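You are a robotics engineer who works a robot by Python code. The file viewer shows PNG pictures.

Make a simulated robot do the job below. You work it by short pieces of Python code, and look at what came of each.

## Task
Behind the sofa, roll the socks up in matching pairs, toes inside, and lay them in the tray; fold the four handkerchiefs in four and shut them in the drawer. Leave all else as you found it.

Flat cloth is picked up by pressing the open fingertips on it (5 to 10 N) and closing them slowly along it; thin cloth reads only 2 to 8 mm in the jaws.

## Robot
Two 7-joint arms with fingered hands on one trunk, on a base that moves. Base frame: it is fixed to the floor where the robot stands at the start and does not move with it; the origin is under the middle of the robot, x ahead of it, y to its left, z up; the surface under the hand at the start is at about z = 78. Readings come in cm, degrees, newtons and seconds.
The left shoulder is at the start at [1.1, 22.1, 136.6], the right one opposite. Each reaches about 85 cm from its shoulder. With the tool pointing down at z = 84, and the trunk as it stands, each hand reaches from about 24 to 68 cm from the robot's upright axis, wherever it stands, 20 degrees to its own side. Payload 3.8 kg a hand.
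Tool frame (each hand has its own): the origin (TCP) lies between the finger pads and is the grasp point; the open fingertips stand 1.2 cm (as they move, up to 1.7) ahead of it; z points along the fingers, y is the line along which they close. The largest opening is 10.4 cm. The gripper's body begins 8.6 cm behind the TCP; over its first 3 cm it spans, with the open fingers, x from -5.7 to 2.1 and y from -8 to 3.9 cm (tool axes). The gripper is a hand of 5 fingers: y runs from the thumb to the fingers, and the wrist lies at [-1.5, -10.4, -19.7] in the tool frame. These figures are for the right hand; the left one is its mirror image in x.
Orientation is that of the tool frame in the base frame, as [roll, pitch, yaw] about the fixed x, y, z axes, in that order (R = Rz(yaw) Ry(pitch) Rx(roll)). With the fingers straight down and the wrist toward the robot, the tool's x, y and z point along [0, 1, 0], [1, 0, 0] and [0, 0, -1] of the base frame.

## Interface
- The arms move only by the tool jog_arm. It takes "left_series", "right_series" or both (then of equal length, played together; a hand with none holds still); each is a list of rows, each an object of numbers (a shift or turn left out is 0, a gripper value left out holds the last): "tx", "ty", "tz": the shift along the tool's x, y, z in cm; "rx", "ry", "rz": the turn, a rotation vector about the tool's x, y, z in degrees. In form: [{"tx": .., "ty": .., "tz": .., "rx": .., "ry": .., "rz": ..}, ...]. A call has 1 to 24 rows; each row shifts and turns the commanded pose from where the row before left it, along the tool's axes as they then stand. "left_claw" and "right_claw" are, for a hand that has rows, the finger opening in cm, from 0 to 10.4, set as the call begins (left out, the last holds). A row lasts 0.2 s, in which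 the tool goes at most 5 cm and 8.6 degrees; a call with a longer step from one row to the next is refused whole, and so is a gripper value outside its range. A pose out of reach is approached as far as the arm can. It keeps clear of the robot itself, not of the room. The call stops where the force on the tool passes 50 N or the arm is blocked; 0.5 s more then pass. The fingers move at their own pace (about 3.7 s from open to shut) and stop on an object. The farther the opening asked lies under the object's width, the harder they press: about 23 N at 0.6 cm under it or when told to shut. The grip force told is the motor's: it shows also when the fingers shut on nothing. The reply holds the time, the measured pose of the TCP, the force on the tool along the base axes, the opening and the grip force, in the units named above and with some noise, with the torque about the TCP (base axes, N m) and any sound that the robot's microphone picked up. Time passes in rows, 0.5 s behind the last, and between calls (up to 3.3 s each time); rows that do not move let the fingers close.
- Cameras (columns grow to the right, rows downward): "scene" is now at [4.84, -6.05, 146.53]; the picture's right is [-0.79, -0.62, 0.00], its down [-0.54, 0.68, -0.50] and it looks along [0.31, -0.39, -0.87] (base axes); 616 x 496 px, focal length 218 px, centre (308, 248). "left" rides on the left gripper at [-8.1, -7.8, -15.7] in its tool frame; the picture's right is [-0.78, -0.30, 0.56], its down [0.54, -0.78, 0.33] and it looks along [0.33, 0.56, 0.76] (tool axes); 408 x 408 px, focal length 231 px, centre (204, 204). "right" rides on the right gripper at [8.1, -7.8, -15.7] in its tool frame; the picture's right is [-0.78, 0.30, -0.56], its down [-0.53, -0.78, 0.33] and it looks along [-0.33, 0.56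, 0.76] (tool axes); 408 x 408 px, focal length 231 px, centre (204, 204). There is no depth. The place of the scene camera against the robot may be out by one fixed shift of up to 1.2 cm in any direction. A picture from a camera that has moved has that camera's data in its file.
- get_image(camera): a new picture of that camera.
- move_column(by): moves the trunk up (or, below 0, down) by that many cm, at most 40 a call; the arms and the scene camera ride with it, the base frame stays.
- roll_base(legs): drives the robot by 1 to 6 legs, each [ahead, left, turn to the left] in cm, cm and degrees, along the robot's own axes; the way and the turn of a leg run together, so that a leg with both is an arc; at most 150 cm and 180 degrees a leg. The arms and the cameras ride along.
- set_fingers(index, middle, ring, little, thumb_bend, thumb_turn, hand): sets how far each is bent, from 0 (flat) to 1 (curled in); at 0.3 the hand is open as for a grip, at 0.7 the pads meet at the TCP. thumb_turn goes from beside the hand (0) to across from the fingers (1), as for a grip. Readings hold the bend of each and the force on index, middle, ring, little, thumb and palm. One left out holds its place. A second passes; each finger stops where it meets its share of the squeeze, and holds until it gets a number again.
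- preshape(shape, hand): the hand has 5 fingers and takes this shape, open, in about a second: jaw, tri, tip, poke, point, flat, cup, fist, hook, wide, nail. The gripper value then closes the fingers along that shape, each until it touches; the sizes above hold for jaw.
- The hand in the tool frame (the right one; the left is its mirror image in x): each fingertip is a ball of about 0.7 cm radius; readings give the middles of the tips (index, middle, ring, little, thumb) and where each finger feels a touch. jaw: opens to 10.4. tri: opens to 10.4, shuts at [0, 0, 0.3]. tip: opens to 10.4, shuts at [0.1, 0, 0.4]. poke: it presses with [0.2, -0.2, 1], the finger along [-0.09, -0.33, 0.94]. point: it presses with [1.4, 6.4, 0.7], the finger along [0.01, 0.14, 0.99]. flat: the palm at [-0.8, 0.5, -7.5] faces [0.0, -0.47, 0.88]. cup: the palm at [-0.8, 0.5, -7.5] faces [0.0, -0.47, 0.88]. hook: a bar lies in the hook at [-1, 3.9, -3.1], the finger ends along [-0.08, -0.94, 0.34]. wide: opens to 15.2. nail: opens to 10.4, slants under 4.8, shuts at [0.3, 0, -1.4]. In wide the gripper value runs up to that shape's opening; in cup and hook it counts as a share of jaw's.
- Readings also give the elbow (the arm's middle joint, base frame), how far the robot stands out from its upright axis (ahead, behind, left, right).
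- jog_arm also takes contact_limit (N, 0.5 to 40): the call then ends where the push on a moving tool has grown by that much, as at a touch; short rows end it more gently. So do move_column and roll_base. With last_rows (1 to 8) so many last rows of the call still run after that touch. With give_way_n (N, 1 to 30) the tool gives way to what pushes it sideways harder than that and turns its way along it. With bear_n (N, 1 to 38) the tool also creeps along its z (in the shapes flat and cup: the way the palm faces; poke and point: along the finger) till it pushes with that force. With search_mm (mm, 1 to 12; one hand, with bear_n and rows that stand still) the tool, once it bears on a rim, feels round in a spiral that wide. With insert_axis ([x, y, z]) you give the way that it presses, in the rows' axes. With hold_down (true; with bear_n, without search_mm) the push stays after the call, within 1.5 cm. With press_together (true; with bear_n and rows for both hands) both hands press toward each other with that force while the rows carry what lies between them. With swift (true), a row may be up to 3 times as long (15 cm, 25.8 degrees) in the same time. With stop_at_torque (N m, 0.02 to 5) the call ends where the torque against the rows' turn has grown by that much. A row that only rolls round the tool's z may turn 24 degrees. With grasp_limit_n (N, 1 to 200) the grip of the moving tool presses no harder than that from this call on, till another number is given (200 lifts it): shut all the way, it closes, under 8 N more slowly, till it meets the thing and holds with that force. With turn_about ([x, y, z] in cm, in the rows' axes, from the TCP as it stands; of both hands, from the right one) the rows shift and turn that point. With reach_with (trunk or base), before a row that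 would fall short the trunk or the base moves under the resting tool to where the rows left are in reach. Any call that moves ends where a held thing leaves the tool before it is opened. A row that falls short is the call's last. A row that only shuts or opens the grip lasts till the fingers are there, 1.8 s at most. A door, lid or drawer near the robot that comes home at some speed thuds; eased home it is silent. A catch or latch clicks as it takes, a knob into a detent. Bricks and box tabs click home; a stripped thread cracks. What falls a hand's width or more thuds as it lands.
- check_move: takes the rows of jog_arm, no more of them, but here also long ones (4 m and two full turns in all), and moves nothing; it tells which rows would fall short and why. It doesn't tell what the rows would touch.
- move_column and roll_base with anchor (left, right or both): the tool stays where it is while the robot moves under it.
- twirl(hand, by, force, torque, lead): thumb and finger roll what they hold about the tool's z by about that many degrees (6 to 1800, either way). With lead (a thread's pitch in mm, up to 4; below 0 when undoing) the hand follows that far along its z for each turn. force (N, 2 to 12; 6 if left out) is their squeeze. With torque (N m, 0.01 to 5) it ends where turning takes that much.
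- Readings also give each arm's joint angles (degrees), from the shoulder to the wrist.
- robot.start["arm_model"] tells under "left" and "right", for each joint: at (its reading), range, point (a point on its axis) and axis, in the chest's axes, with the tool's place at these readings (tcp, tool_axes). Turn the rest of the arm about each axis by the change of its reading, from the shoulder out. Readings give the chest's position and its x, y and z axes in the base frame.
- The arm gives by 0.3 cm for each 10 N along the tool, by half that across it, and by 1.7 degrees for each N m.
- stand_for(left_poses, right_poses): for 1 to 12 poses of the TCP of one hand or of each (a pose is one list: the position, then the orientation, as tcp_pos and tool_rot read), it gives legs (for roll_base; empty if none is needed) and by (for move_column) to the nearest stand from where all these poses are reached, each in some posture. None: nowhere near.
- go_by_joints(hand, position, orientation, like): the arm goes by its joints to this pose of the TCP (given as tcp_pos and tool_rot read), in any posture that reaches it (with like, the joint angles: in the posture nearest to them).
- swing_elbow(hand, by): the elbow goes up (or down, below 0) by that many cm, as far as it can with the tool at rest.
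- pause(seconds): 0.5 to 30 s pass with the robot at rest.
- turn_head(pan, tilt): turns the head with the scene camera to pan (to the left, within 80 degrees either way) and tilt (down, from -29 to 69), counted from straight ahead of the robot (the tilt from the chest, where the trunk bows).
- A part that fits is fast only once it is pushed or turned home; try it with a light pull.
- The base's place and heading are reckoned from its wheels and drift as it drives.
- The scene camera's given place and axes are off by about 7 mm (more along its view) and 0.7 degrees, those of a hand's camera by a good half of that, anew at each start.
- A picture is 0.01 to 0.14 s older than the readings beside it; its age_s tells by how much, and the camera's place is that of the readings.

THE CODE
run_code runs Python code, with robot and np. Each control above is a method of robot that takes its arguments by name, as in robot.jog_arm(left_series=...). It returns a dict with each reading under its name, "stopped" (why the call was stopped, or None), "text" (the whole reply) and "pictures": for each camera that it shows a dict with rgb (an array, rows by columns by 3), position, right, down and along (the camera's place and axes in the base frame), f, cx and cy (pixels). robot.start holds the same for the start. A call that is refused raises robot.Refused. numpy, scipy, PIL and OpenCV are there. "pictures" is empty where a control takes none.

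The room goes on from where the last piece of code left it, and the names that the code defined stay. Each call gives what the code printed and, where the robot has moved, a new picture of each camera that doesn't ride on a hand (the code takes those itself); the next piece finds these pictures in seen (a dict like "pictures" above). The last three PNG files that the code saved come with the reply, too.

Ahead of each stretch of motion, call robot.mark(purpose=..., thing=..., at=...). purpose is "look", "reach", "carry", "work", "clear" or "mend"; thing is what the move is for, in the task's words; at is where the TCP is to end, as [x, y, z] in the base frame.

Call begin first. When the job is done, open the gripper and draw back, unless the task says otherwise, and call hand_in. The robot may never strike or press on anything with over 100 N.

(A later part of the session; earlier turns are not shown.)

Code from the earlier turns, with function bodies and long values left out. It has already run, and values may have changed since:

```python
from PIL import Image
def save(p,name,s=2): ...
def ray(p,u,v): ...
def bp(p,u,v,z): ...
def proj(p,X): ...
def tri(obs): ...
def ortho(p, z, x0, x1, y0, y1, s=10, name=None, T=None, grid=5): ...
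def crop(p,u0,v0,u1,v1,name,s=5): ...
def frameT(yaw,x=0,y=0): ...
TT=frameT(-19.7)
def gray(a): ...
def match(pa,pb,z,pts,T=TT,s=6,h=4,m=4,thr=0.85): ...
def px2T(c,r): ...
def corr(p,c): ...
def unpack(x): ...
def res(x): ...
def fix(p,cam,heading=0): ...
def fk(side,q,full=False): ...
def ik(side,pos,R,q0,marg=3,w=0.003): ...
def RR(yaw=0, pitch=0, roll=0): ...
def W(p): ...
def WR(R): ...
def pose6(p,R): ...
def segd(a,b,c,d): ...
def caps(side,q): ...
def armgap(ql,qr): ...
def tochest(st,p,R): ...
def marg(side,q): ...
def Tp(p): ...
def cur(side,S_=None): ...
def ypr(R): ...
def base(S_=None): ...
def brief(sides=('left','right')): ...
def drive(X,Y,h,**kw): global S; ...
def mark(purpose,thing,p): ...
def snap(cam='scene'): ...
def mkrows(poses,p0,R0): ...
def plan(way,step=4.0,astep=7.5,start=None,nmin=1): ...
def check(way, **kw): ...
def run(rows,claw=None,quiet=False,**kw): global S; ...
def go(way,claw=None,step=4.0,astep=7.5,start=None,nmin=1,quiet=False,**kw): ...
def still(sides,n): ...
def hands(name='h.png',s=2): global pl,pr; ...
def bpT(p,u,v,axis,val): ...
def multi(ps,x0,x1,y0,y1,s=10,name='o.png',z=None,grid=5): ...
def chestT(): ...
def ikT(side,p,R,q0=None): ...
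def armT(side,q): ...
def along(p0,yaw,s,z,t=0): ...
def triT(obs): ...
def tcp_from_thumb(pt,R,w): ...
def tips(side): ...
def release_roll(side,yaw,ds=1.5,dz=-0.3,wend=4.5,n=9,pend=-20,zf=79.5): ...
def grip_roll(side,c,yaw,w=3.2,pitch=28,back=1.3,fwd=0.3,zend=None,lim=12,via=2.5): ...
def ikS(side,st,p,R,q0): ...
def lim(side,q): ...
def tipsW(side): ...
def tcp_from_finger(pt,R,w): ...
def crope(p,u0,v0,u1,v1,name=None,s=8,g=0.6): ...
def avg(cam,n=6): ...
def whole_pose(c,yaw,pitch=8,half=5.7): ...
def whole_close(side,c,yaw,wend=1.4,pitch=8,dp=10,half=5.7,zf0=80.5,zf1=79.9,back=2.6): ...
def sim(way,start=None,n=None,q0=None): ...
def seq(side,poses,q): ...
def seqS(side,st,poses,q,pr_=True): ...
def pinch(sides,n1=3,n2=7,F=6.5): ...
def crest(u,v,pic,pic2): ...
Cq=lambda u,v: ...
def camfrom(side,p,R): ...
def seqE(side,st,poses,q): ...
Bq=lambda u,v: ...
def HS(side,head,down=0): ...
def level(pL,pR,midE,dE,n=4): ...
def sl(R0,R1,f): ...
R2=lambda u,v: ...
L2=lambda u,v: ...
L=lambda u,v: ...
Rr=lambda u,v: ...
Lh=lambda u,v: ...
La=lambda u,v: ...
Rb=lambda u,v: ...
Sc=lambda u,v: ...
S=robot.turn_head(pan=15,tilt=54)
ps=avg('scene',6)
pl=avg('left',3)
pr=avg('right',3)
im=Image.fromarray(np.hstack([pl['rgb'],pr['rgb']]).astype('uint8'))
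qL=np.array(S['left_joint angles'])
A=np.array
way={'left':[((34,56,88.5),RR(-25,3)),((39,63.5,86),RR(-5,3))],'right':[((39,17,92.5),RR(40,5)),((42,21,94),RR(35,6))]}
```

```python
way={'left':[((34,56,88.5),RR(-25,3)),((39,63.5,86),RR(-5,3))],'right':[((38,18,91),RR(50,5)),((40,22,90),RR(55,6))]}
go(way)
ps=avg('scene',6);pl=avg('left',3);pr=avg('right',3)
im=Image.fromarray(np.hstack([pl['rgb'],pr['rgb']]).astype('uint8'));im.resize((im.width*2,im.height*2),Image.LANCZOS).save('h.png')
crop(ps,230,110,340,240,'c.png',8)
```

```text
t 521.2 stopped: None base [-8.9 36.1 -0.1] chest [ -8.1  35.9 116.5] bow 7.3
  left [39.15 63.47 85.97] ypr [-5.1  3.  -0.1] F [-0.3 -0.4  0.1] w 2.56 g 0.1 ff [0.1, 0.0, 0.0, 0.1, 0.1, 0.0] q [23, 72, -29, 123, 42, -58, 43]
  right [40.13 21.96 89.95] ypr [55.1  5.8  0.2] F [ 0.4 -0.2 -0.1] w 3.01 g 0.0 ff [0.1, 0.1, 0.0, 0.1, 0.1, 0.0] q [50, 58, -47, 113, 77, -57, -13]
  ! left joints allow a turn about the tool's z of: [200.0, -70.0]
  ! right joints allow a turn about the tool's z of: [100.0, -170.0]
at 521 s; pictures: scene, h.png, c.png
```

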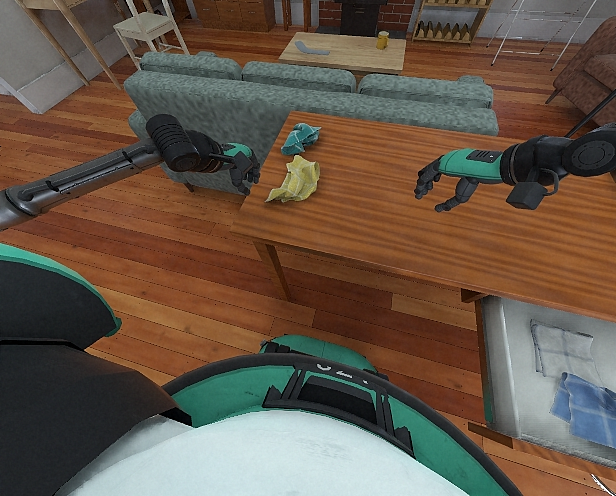

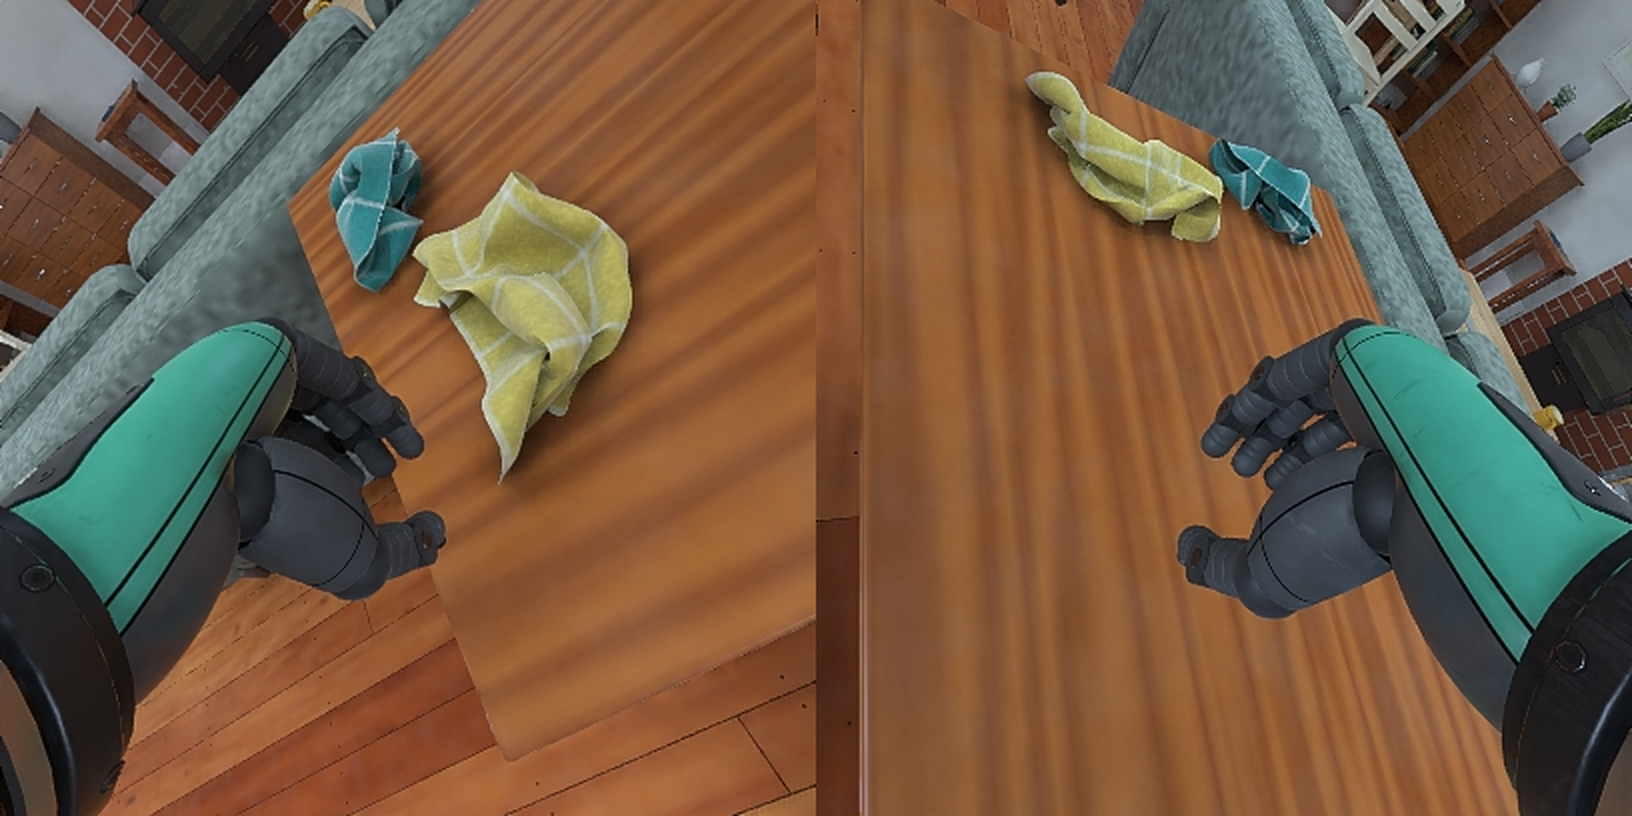

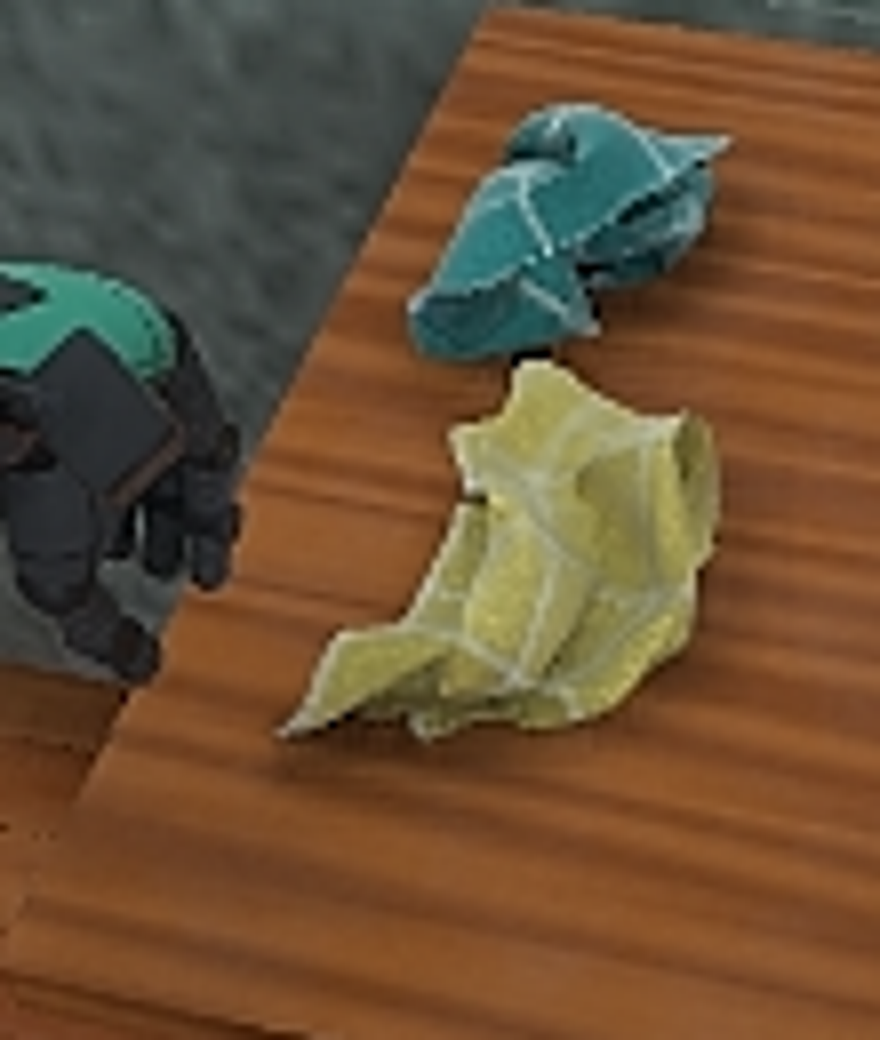

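```python
crop(pl,200,75,325,250,'a.png',7)
crop(pr,95,25,215,130,'b.png',9)
Sc=lambda u,v:(ps,230+u/8,110+v/8)
print(triT([(pl,250,241.5),Sc(277,737),(pr,(1026-816)/2,39)]))
print(triT([(pl,241.5,201),Sc(340,632)]))
```

```text
(array([39.94, 61.68, 78.89]), np.float64(2.9))
(array([42.9 , 59.76, 81.56]), np.float64(3.1))
at 521 s; pictures: a.png, b.png
```

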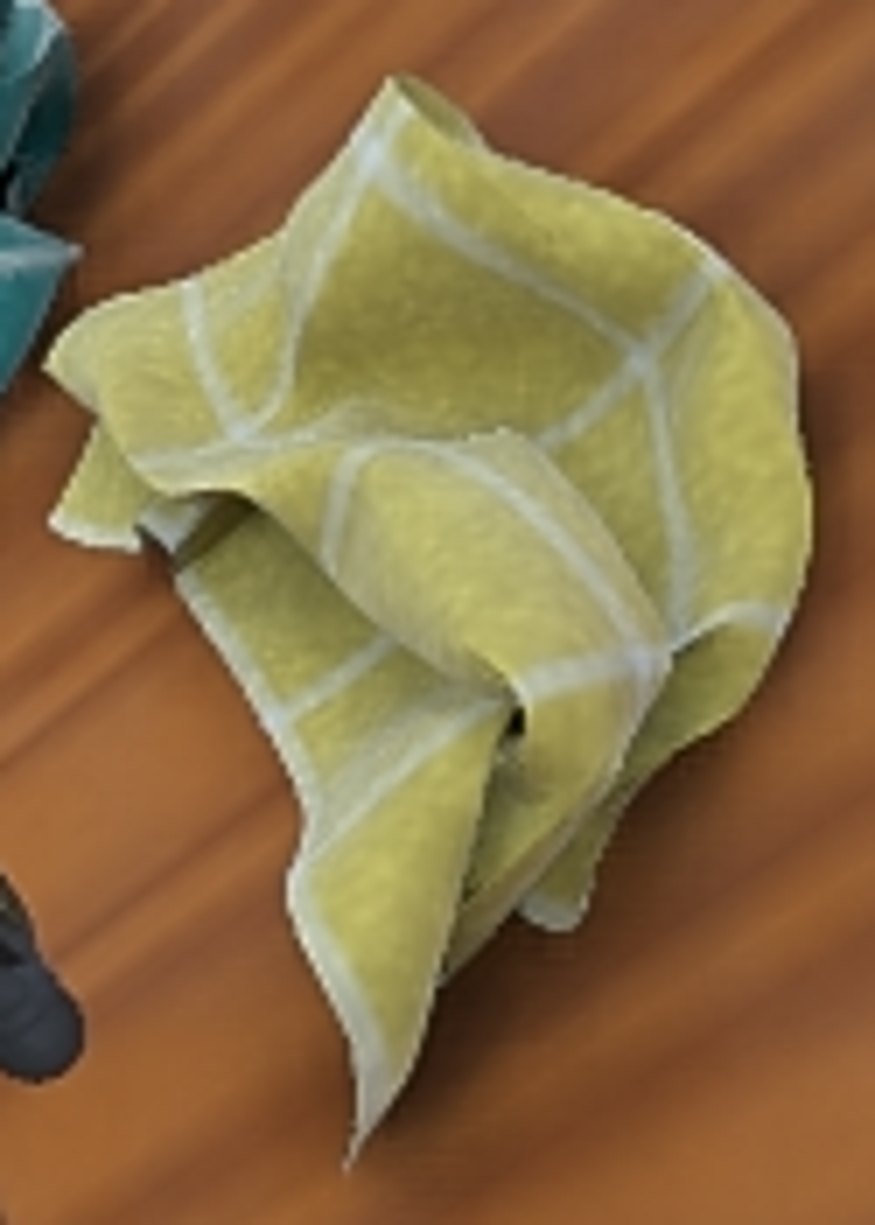

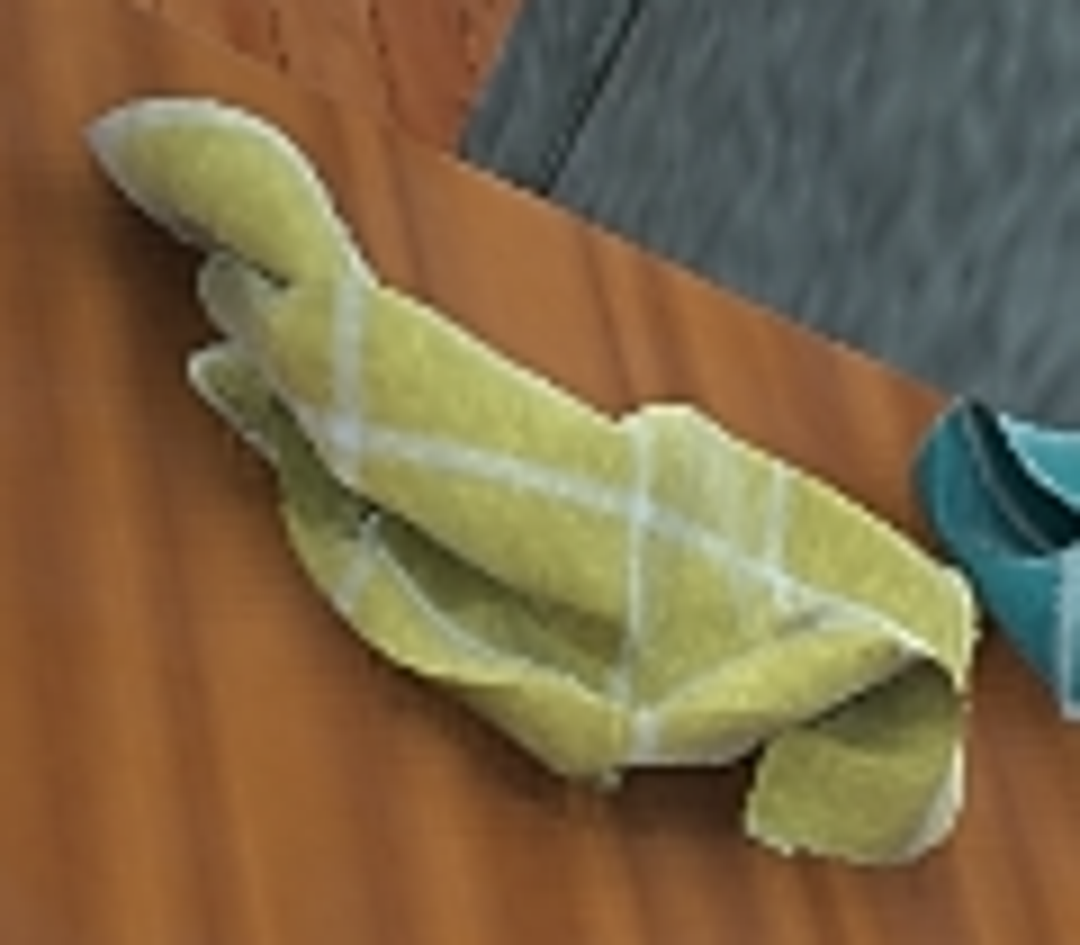

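```python
mark('reach','yellow handkerchief',(41.3,60.1,80))
way={'left':[((41.0,60.6,84),RR(28,2)),((41.3,60.1,80.0),RR(36,2))]}
Q=sim(way,n=2)
go(way,claw={'left':3.4},contact_limit=6)
ps=avg('scene',4);hands()
crop(pl,170,170,300,300,'a.png',7)
crop(pr,60,0,215,130,'b.png',7)
```

```text
0 l [40. 63. 86.] e0.0 20j4 [ 25  67 -30 124  36 -66  50] gap 29.0
 2 l [40. 62. 85.] e0.0 22j4 [ 29  57 -34 122  25 -80  61] gap 25.3
 4 l [41. 61. 84.] e0.0 24j6 [ 32  48 -38 118  16 -91  72] gap 22.4
 5 l [41. 60. 80.] e0.0 23j6 [ 31  43 -41 113  10 -92  78] gap 20.9
t 524.8 stopped: None base [-8.9 36.1 -0.1] chest [ -8.1  35.9 116.5] bow 7.3
  left [41.27 60.1  79.92] ypr [35.8  1.9  0. ] F [-0.2 -0.1 -0.2] w 3.49 g 0.1 ff [0.0, 0.0, 0.0, 0.0, 0.1, 0.1] q [31, 43, -41, 113, 10, -92, 78]
  ! left joints allow a turn about the tool's z of: [240.0, -90.0]
at 525 s; pictures: scene, h.png, a.png, b.png
```

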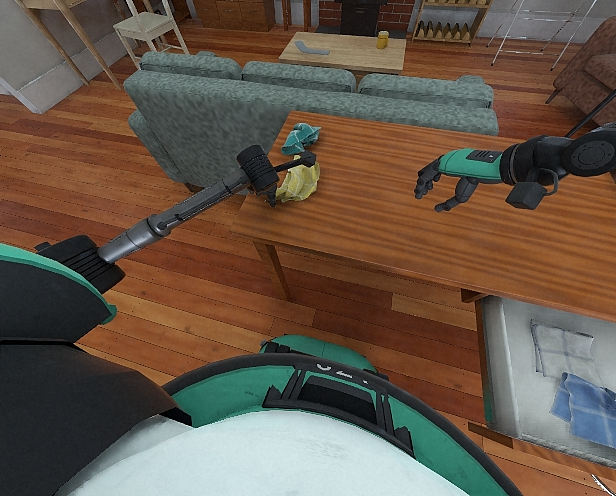

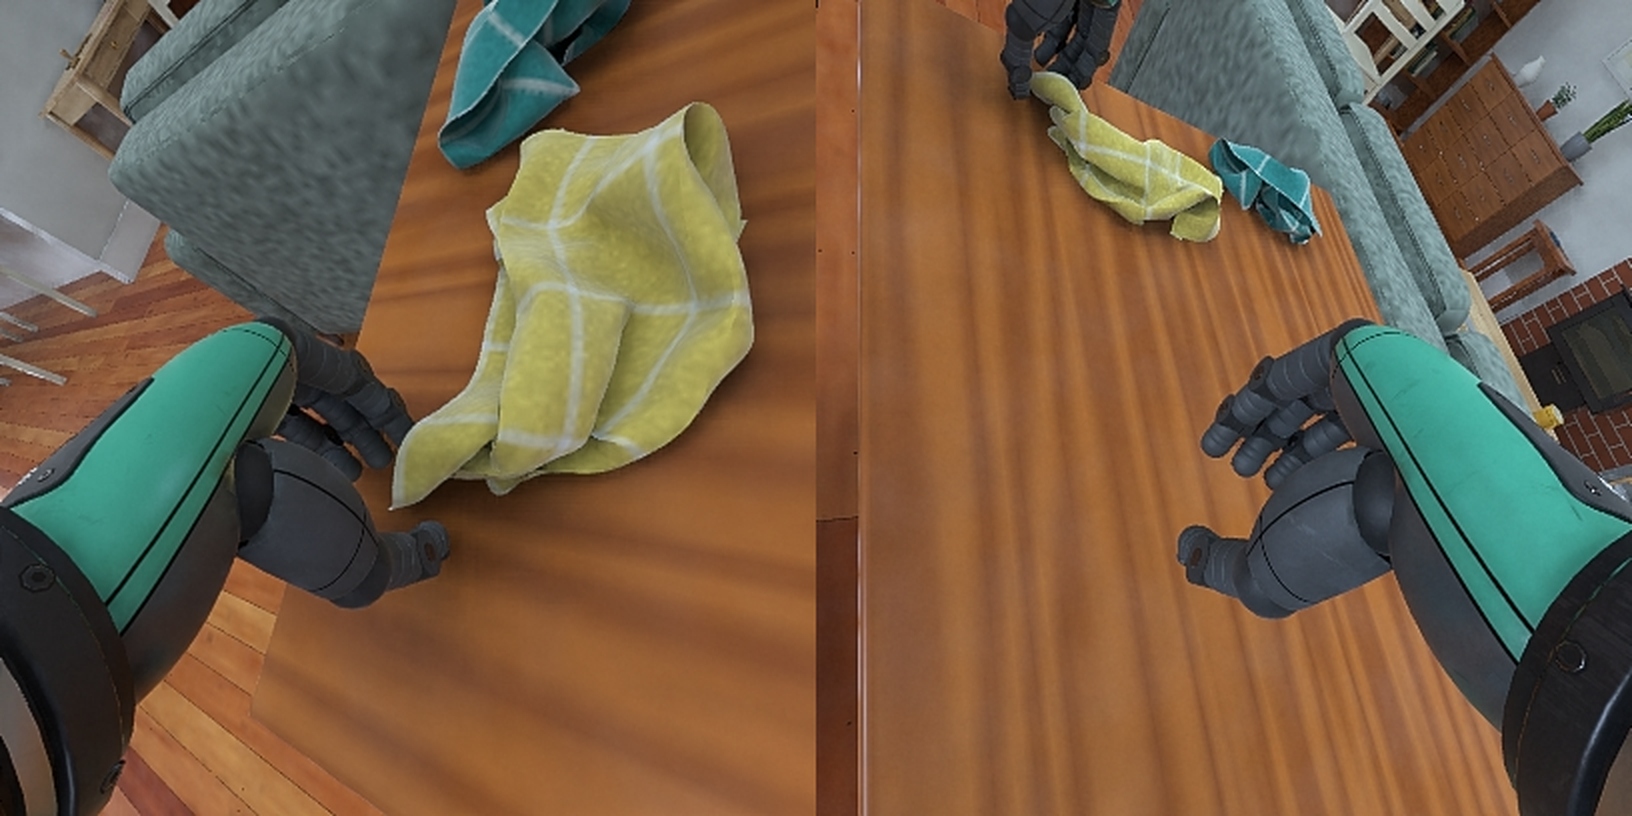

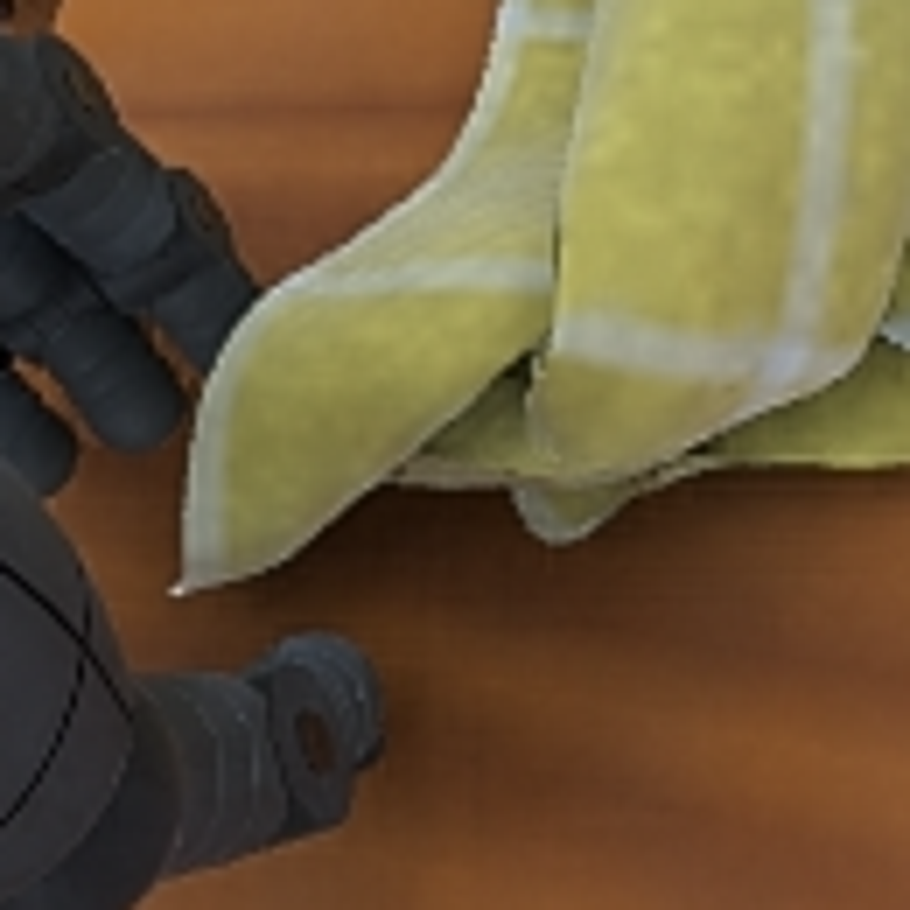

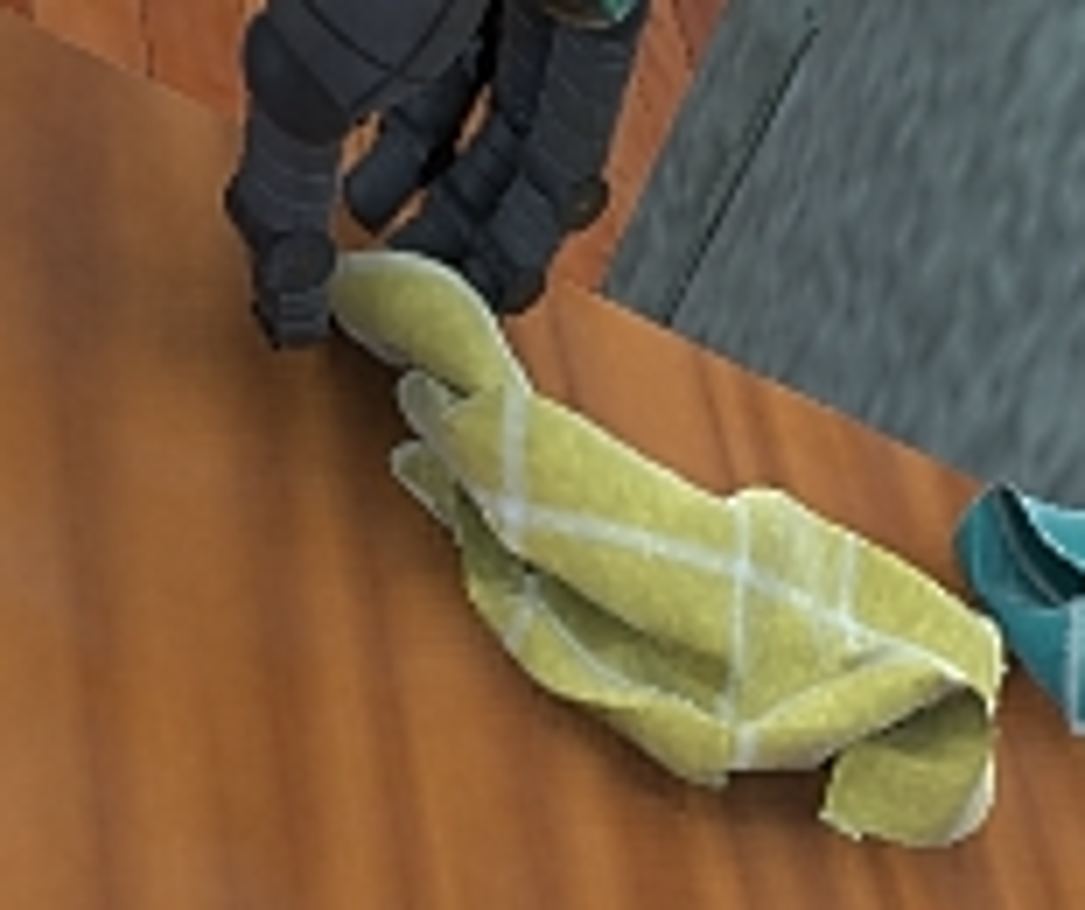

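```python
run(still(['left'],7),claw={'left':0},grasp_limit_n=13)
print(S['left_fingertips'])
mark('carry','yellow handkerchief',(44,46,116))
go({'left':[((41.6,59.3,86),RR(30,4))]},step=1.8)
print(S['left_fingertips'])
ps=avg('scene',2);hands()
```

```text
t 528.4 stopped: None base [-8.9 36.1 -0.1] chest [ -8.1  35.9 116.5] bow 7.3
  left [41.28 60.09 79.96] ypr [35.8  2.   0. ] F [-0.  -0.2 -0.2] w 0.0 g 13.4 ff [0.1, 0.0, 0.0, 0.0, 0.1, 0.0] q [31, 43, -41, 113, 10, -92, 78]
  ! left joints allow a turn about the tool's z of: [240.0, -90.0]
[[-0.58, 0.31, 0.36], [1.08, -0.16, 0.37], [2.69, -0.08, 0.05], [4.24, 0.21, -1.24], [0.19, -0.96, 0.4]]
t 529.6 stopped: None base [-8.9 36.1 -0.1] chest [ -8.1  35.9 116.5] bow 7.3
  left [41.56 59.39 86.02] ypr [30.4  4.   0.1] F [-0.2 -0.3 -0.3] w 0.0 g 12.9 ff [0.0, 0.0, 0.0, 0.0, 0.0, 0.0] q [34, 45, -38, 119, 14, -96, 72]
  ! left joints allow a turn about the tool's z of: [240.0, -30.0]
[[-0.58, 0.31, 0.36], [1.08, -0.16, 0.37], [2.69, -0.08, 0.05], [4.24, 0.21, -1.24], [0.18, -0.82, 0.34]]
at 530 s; pictures: scene, h.png
```

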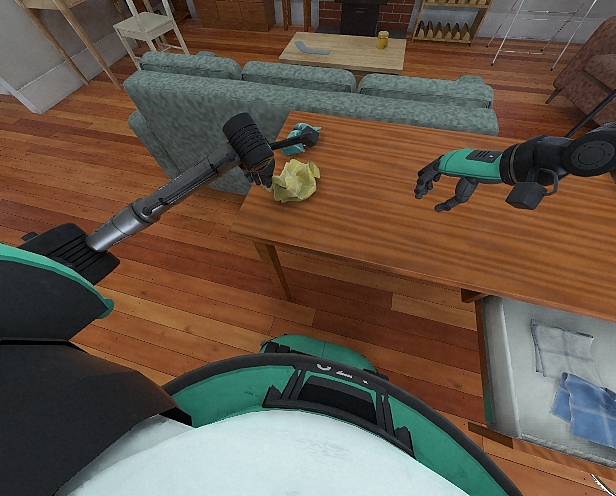

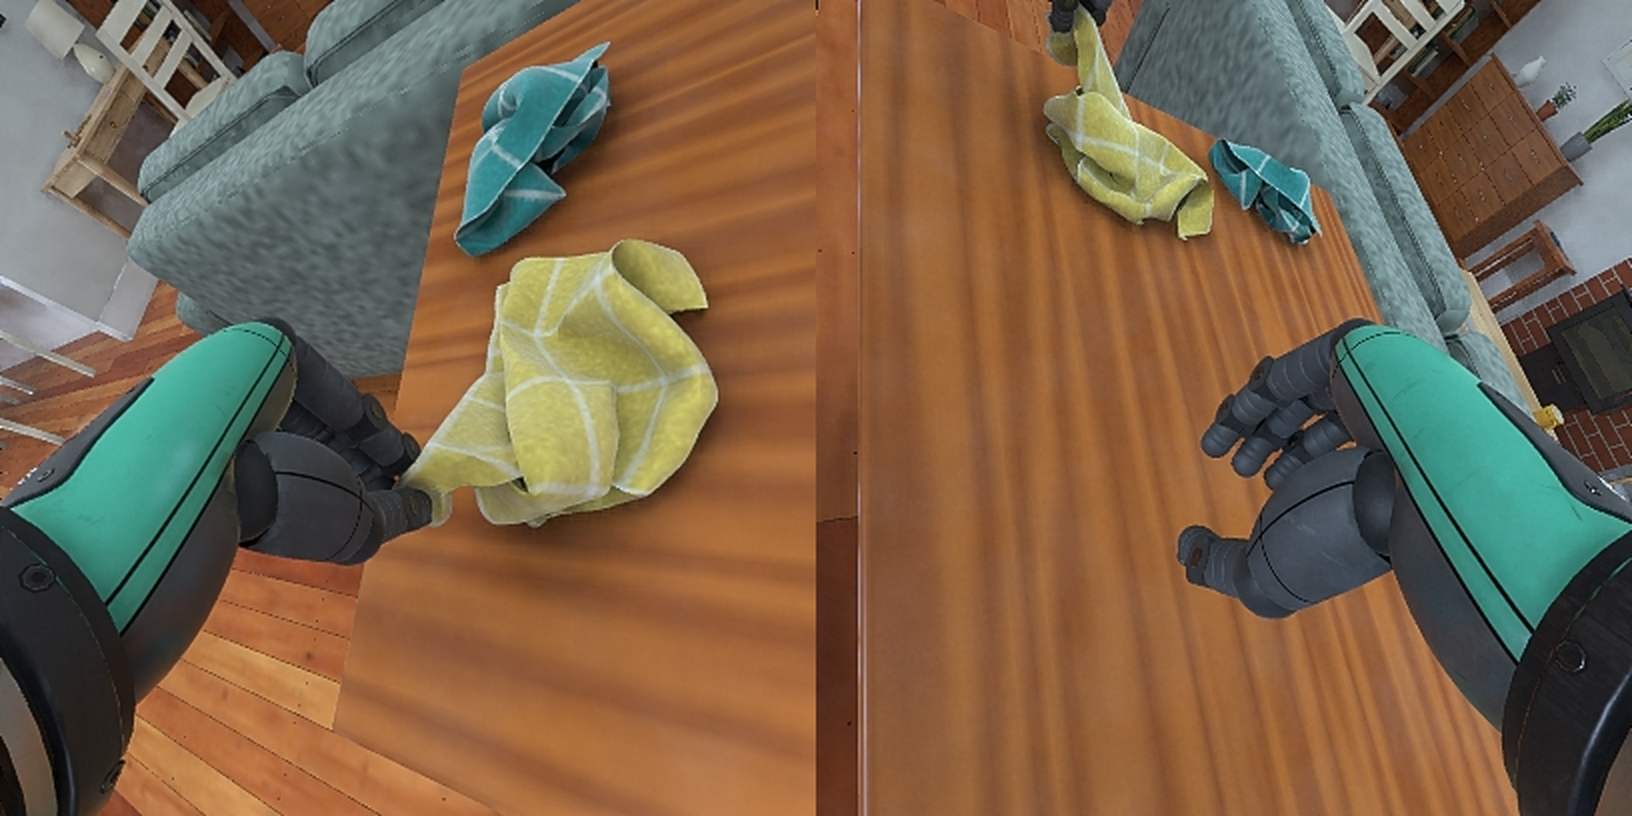

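```python
H=HS('right',45,25)
print(ypr(H))
Rm=RR(15,12,12)
way={'left':[((43,55,98),RR(12,14)),((44,50,109),RR(-8,27)),((44,47,116),RR(-15,33))],
     'right':[((40,21,92),Rm),((38,22,94),sl(Rm,H,0.5)),((36,24,96),H)]}
Q=sim(way,n=2)
```

```text
[-45.  -0.  65.]
 0 l [42. 59. 88.] e0.0 19j6 [ 36  45 -38 121  14 -96  69] r [40. 22. 90.] e0.0 28j4 [ 47  60 -46 116  74 -54  -4] gap 21.9
 2 l [42. 57. 92.] e0.0 19j4 [ 40  46 -37 125  16 -95  64] r [40. 21. 91.] e0.0 23j4 [ 43  63 -43 121  63 -51  16] gap 21.6
 4 l [43. 56. 97.] e0.0 16j4 [ 44  46 -37 128  19 -95  59] r [40. 21. 92.] e0.0 18j4 [ 38  64 -40 126  50 -52  38] gap 18.9
 6 l [ 43.  54. 101.] e0.0 14j4 [ 47  46 -35 130  22 -92  54] r [40. 21. 93.] e0.0 14j4 [ 30  65 -34 130  40 -50  57] gap 18.4
 8 l [ 44.  52. 106.] e0.0 13j4 [ 51  45 -33 131  26 -89  49] r [39. 22. 93.] e0.0 9j4 [ 19  66 -27 135  29 -47  76] gap 19.0
10 l [ 44.  50. 109.] e0.0 13j4 [ 54  45 -31 131  30 -84  44] r [38. 22. 94.] e0.0 5j4 [  8  61 -20 139  17 -49  92] gap 20.0
12 l [ 44.  49. 112.] e0.0 13j4 [ 58  43 -31 131  32 -85  42] r [37. 23. 95.] e0.8 3j4 [  0  52 -16 141   6 -50 102] gap 21.0
14 l [ 44.  47. 115.] e0.0 14j4 [ 61  41 -30 130  34 -84  40] r [36. 24. 96.] e1.9 3j4 [ -6  39 -17 141  -8 -50 111] gap 22.2
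15 l [ 44.  47. 116.] e0.0 14j4 [ 62  41 -30 130  35 -83  39] r [36. 24. 96.] e2.3 3j4 [ -8  30 -19 141 -18 -50 115] gap 22.4
at 530 s; pictures: none, as the robot has not moved
```

```python
way={'left':[((45,54,98),RR(12,14)),((49,48,109),RR(-8,27)),((52,45,116),RR(-15,33))],
     'right':[((43,21,92),Rm),((45,23,94),sl(Rm,H,0.5)),((46,27,95),H)]}
Q=sim(way,n=3)
q=seq('right',[(A([52,36,94.]),H),(A([55,40,94.]),H),(A([50,40,94.]),H)],Q['right'])
```

```text
0 l [42. 59. 88.] e0.0 19j6 [ 36  45 -38 121  14 -96  69] r [41. 22. 90.] e0.0 30j4 [ 48  59 -46 114  74 -54  -5] gap 21.9
 3 l [44. 56. 95.] e0.0 20j6 [ 44  43 -38 123  16 -95  61] r [42. 21. 91.] e0.0 25j4 [ 43  60 -42 119  58 -52  24] gap 19.4
 6 l [ 46.  52. 101.] e0.0 21j4 [ 51  41 -38 123  20 -92  53] r [44. 21. 93.] e0.0 22j4 [ 36  59 -37 122  43 -51  50] gap 16.9
 9 l [ 48.  49. 108.] e0.0 23j4 [ 58  38 -37 121  25 -84  44] r [45. 23. 94.] e0.0 20j4 [ 26  52 -29 124  28 -50  73] gap 16.8
12 l [ 50.  46. 112.] e0.0 28j4 [ 64  35 -36 116  28 -80  38] r [46. 24. 95.] e0.0 18j4 [ 18  39 -24 126  10 -54  92] gap 17.4
15 l [ 52.  45. 116.] e0.0 32j4 [ 68  32 -36 112  31 -76  34] r [46. 27. 95.] e0.0 18j4 [ 12  22 -25 126 -11 -57 108] gap 17.9
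15 l [ 52.  45. 116.] e0.0 32j4 [ 68  32 -36 112  31 -76  34] r [46. 27. 95.] e0.0 18j4 [ 12  22 -25 126 -11 -57 108] gap 17.9
  right [52. 36. 94.] [-45.  -0.  65.] e 0.0 [ 25   7 -33 106 -21 -56 110] 30j2 elbow [ 7. 12. 89.]
  right [55. 40. 94.] [-45.  -0.  65.] e 0.0 [ 31   0 -35  95 -25 -55 112] 23j2 elbow [10. 16. 90.]
  right [50. 40. 94.] [-45.  -0.  65.] e 0.0 [ 24   2 -37 106 -28 -59 112] 25j2 elbow [ 6. 15. 89.]
at 530 s; pictures: none, as the robot has not moved
```

```python
mark('carry','yellow handkerchief',(52,45,116))
go(way,claw={'right':3.6})
S=robot.pause(seconds=1.0)
print(S['left_fingertips'])
ps=avg('scene',4);hands()
crop(ps,240,20,420,230,'c.png',5)
```

```text
t 533.6 stopped: None base [-8.9 36.1 -0.1] chest [ -8.1  35.9 116.5] bow 7.3
  left [ 52.08  44.9  115.95] ypr [-15.2  33.1   0.2] F [-0.2 -0.2 -0.6] w 0.0 g 12.8 ff [0.0, 0.1, 0.0, 0.0, 0.1, 0.0] q [68, 32, -36, 112, 30, -76, 34]
  right [45.98 26.88 95.04] ypr [-45.3   0.1  65.4] F [ 0.6 -0.3 -0.1] w 3.64 g 0.1 ff [0.1, 0.1, 0.0, 0.0, 0.0, 0.0] q [13, 25, -27, 126, -12, -58, 112]
  ! left joints allow a turn about the tool's z of: [200.0, -60.0]
  ! right joints allow a turn about the tool's z of: [90.0, -330.0]
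[[-0.58, 0.31, 0.36], [1.09, 0.02, 0.42], [2.69, -0.08, 0.05], [4.24, 0.21, -1.24], [0.18, -0.82, 0.34]]
at 535 s; pictures: scene, h.png, c.png
```

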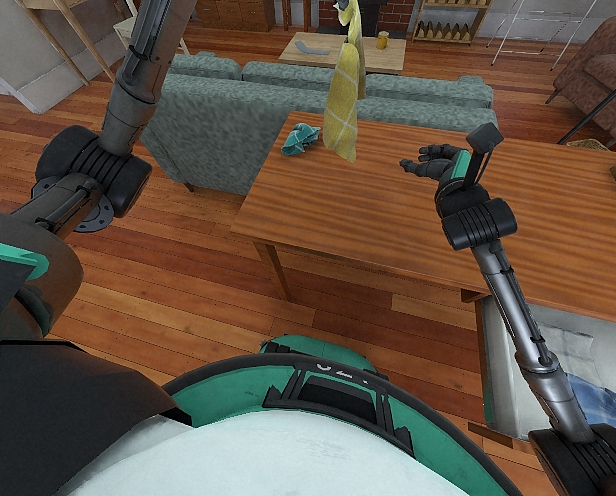

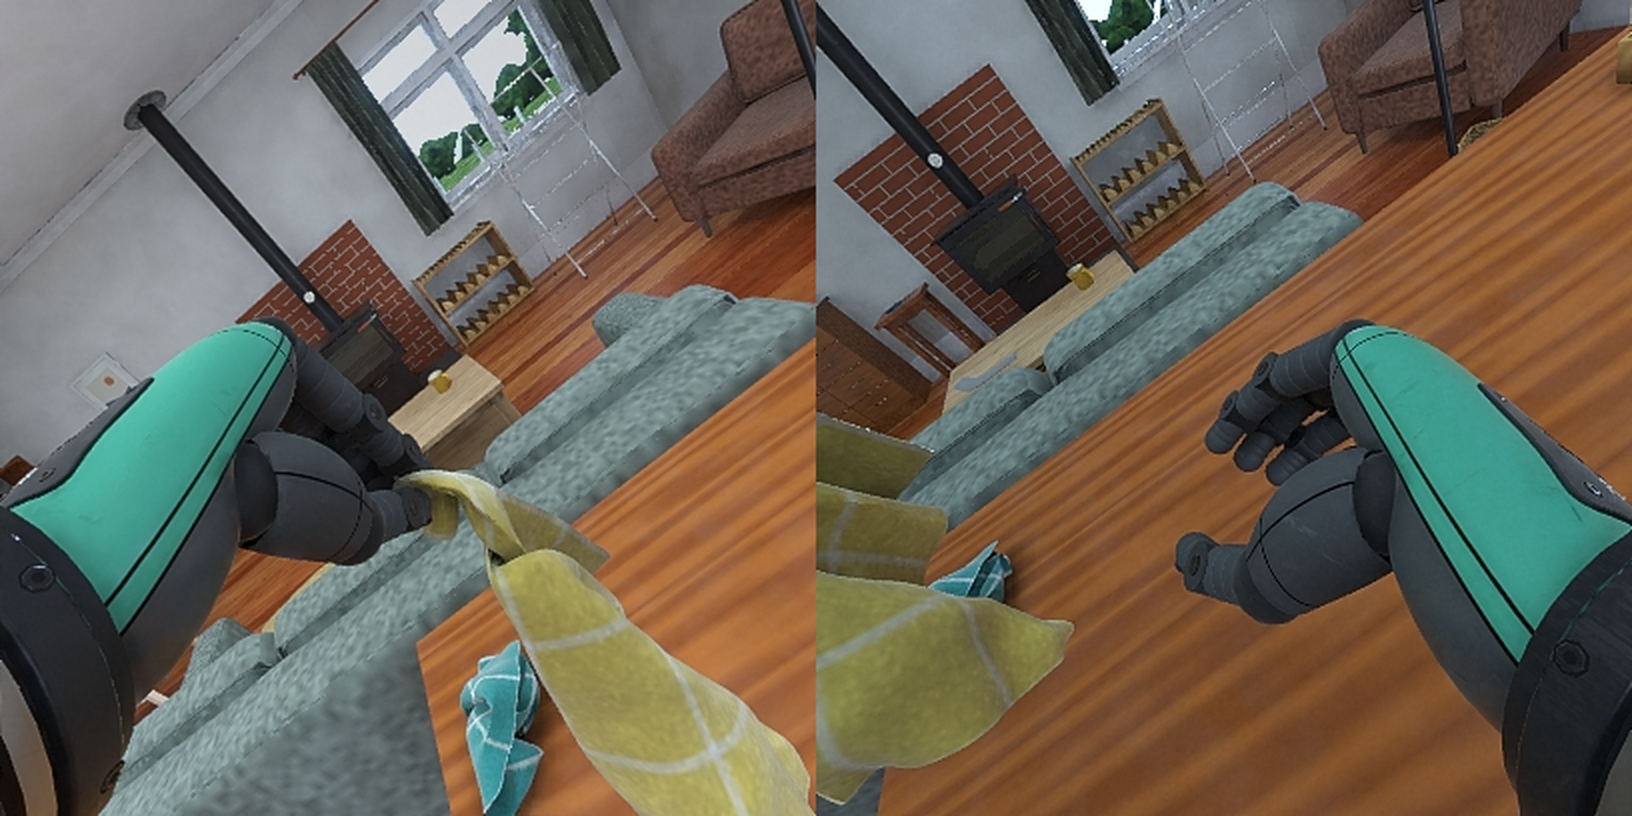

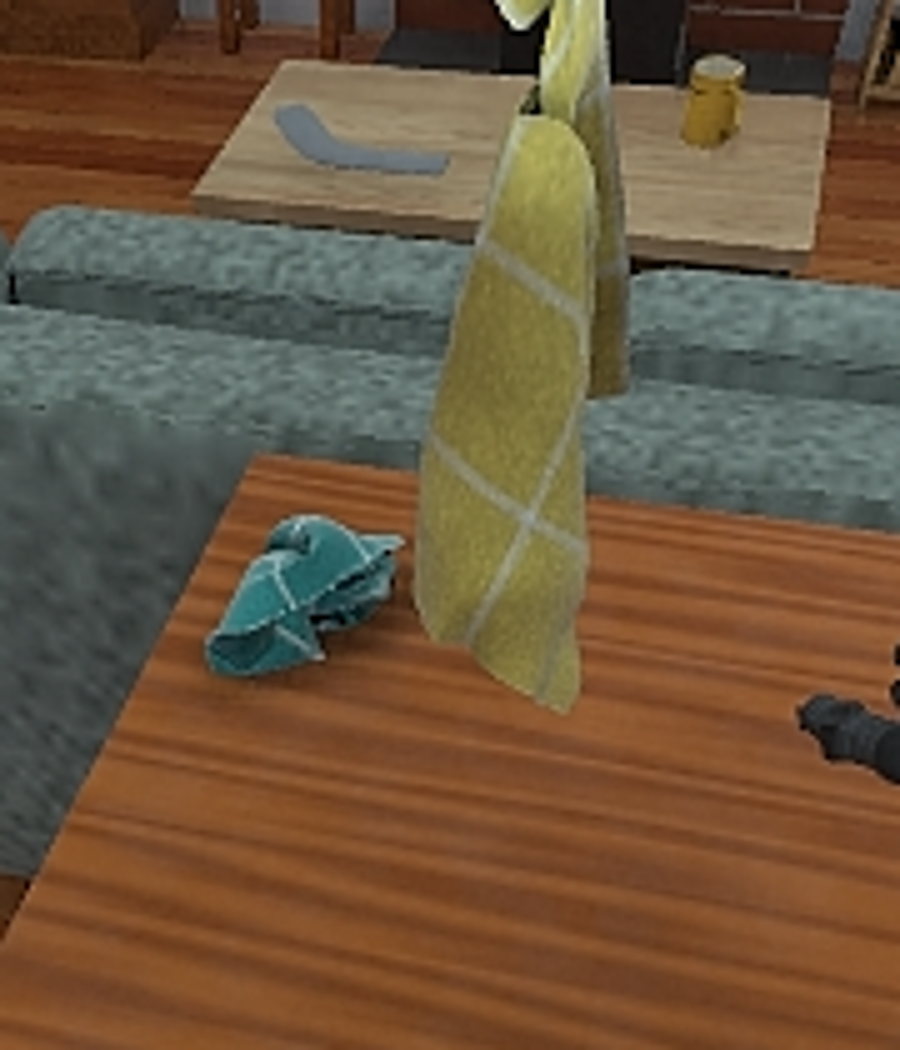

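```python
ps=avg('scene',8);pl=avg('left',4);pr=avg('right',4)
crop(pl,180,215,408,408,'a.png',5)
crop(pr,0,190,150,408,'b.png',5)
crop(ps,305,0,385,170,'c.png',7)
```

```text
at 535 s; pictures: a.png, b.png, c.png
```

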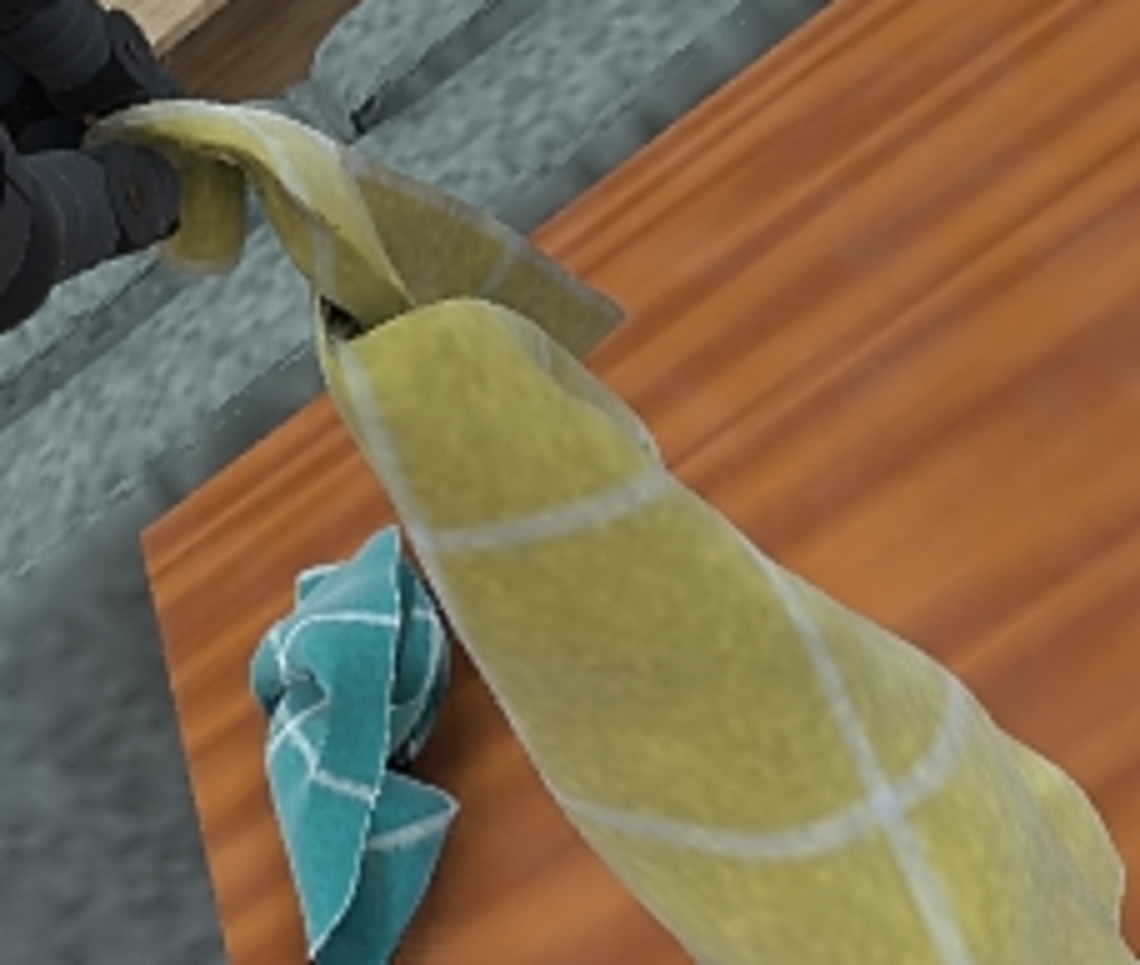

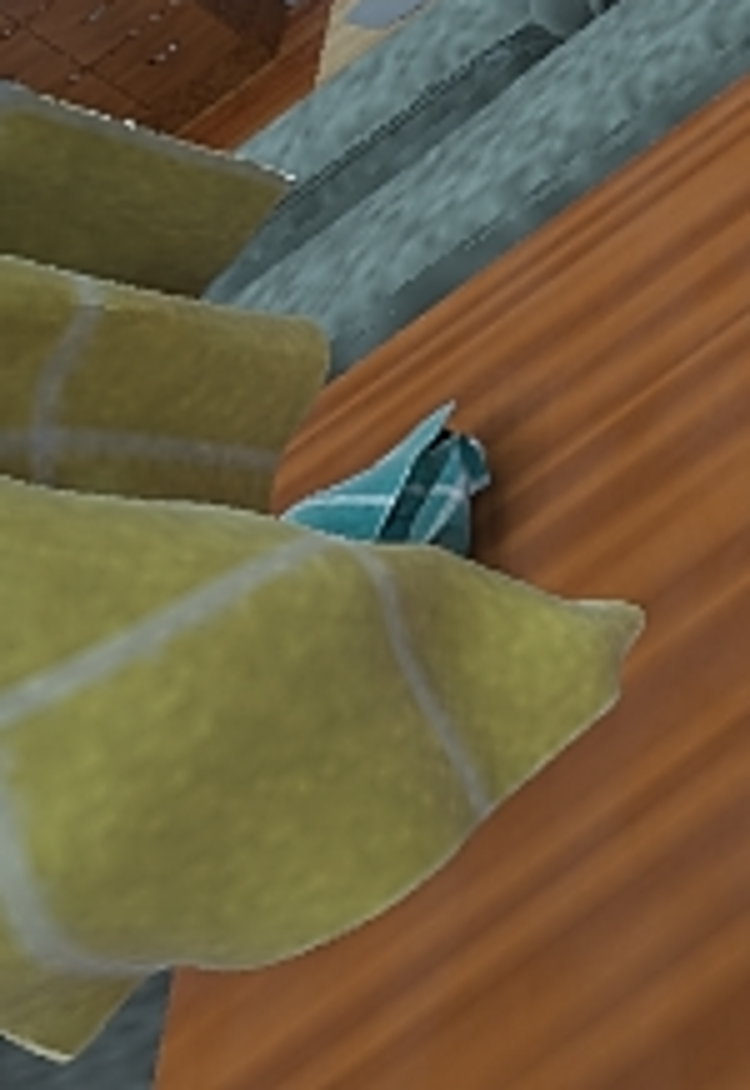

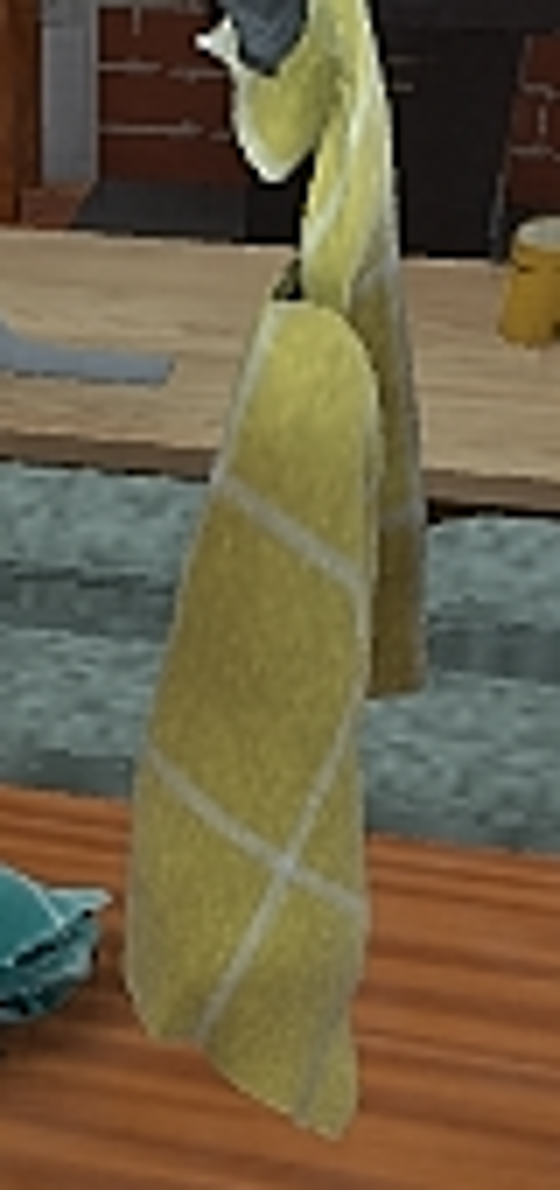

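```python
La=lambda u,v:(pl,180+u/5,215+v/5)
Rb=lambda u,v:(pr,u/5,190+v/5)
Sc=lambda u,v:(ps,305+u/7,v/7)
print('corner',triT([La(625,318),Rb(292,178),Sc(425,690)]),triT([La(625,318),Rb(292,178)]))
print('hem q',triT([La(518,235),Sc(415,515)]))
print('hem mid',triT([La(345,152),Sc(390,265)]))
print('bottom',triT([Rb(642,608),Sc(340,1135)]))
print('other',triT([Rb(68,1058),Sc(135,1010)]))
print('shoulder',triT([La(345,345),Sc(275,305)]))
# second hem: point along it in the right picture vs left picture
for a,b in [((585,360),(205,298))]:
    print(triT([La(*a),Rb(*b)]))
C=triT([La(625,318),Rb(292,178)])[0]
for nm,(p_,u,v) in dict(L=La(585,360),R=Rb(205,298),S=Sc(372,693)).items():
    o,d=ray(p_,u,v);o=Tp(o);d=TT[:3,:3].T@d;d/=np.linalg.norm(d)
    n=np.cross(C-o,d);print(nm,(n/np.linalg.norm(n)).round(2));globals()['n'+nm]=n/np.linalg.norm(n)
print(np.linalg.svd(np.array([nL,nR,nS]))[2][-1].round(2),np.linalg.svd(np.array([nL,nR,nS]))[1])
```

```text
corner (array([59.47, 39.83, 98.2 ]), np.float64(2.2)) (array([59.38, 39.73, 98.28]), np.float64(1.8))
hem q (array([ 58.24,  40.93, 103.51]), np.float64(1.5))
hem mid (array([ 57.24,  42.67, 109.3 ]), np.float64(1.0))
bottom (array([52.22, 39.86, 86.78]), np.float64(2.2))
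other (array([45.78, 46.47, 94.71]), np.float64(3.4))
shoulder (array([ 51.32,  44.63, 110.3 ]), np.float64(2.5))
(array([58.03, 41.74, 98.45]), np.float64(5.4))
L [0.72 0.22 0.65]
R [0.24 0.24 0.94]
S [0.44 0.15 0.88]
[ 0.11 -0.98  0.18] [1.68303232 0.40252124 0.07334078]
at 535 s; pictures: none, as the robot has not moved
```

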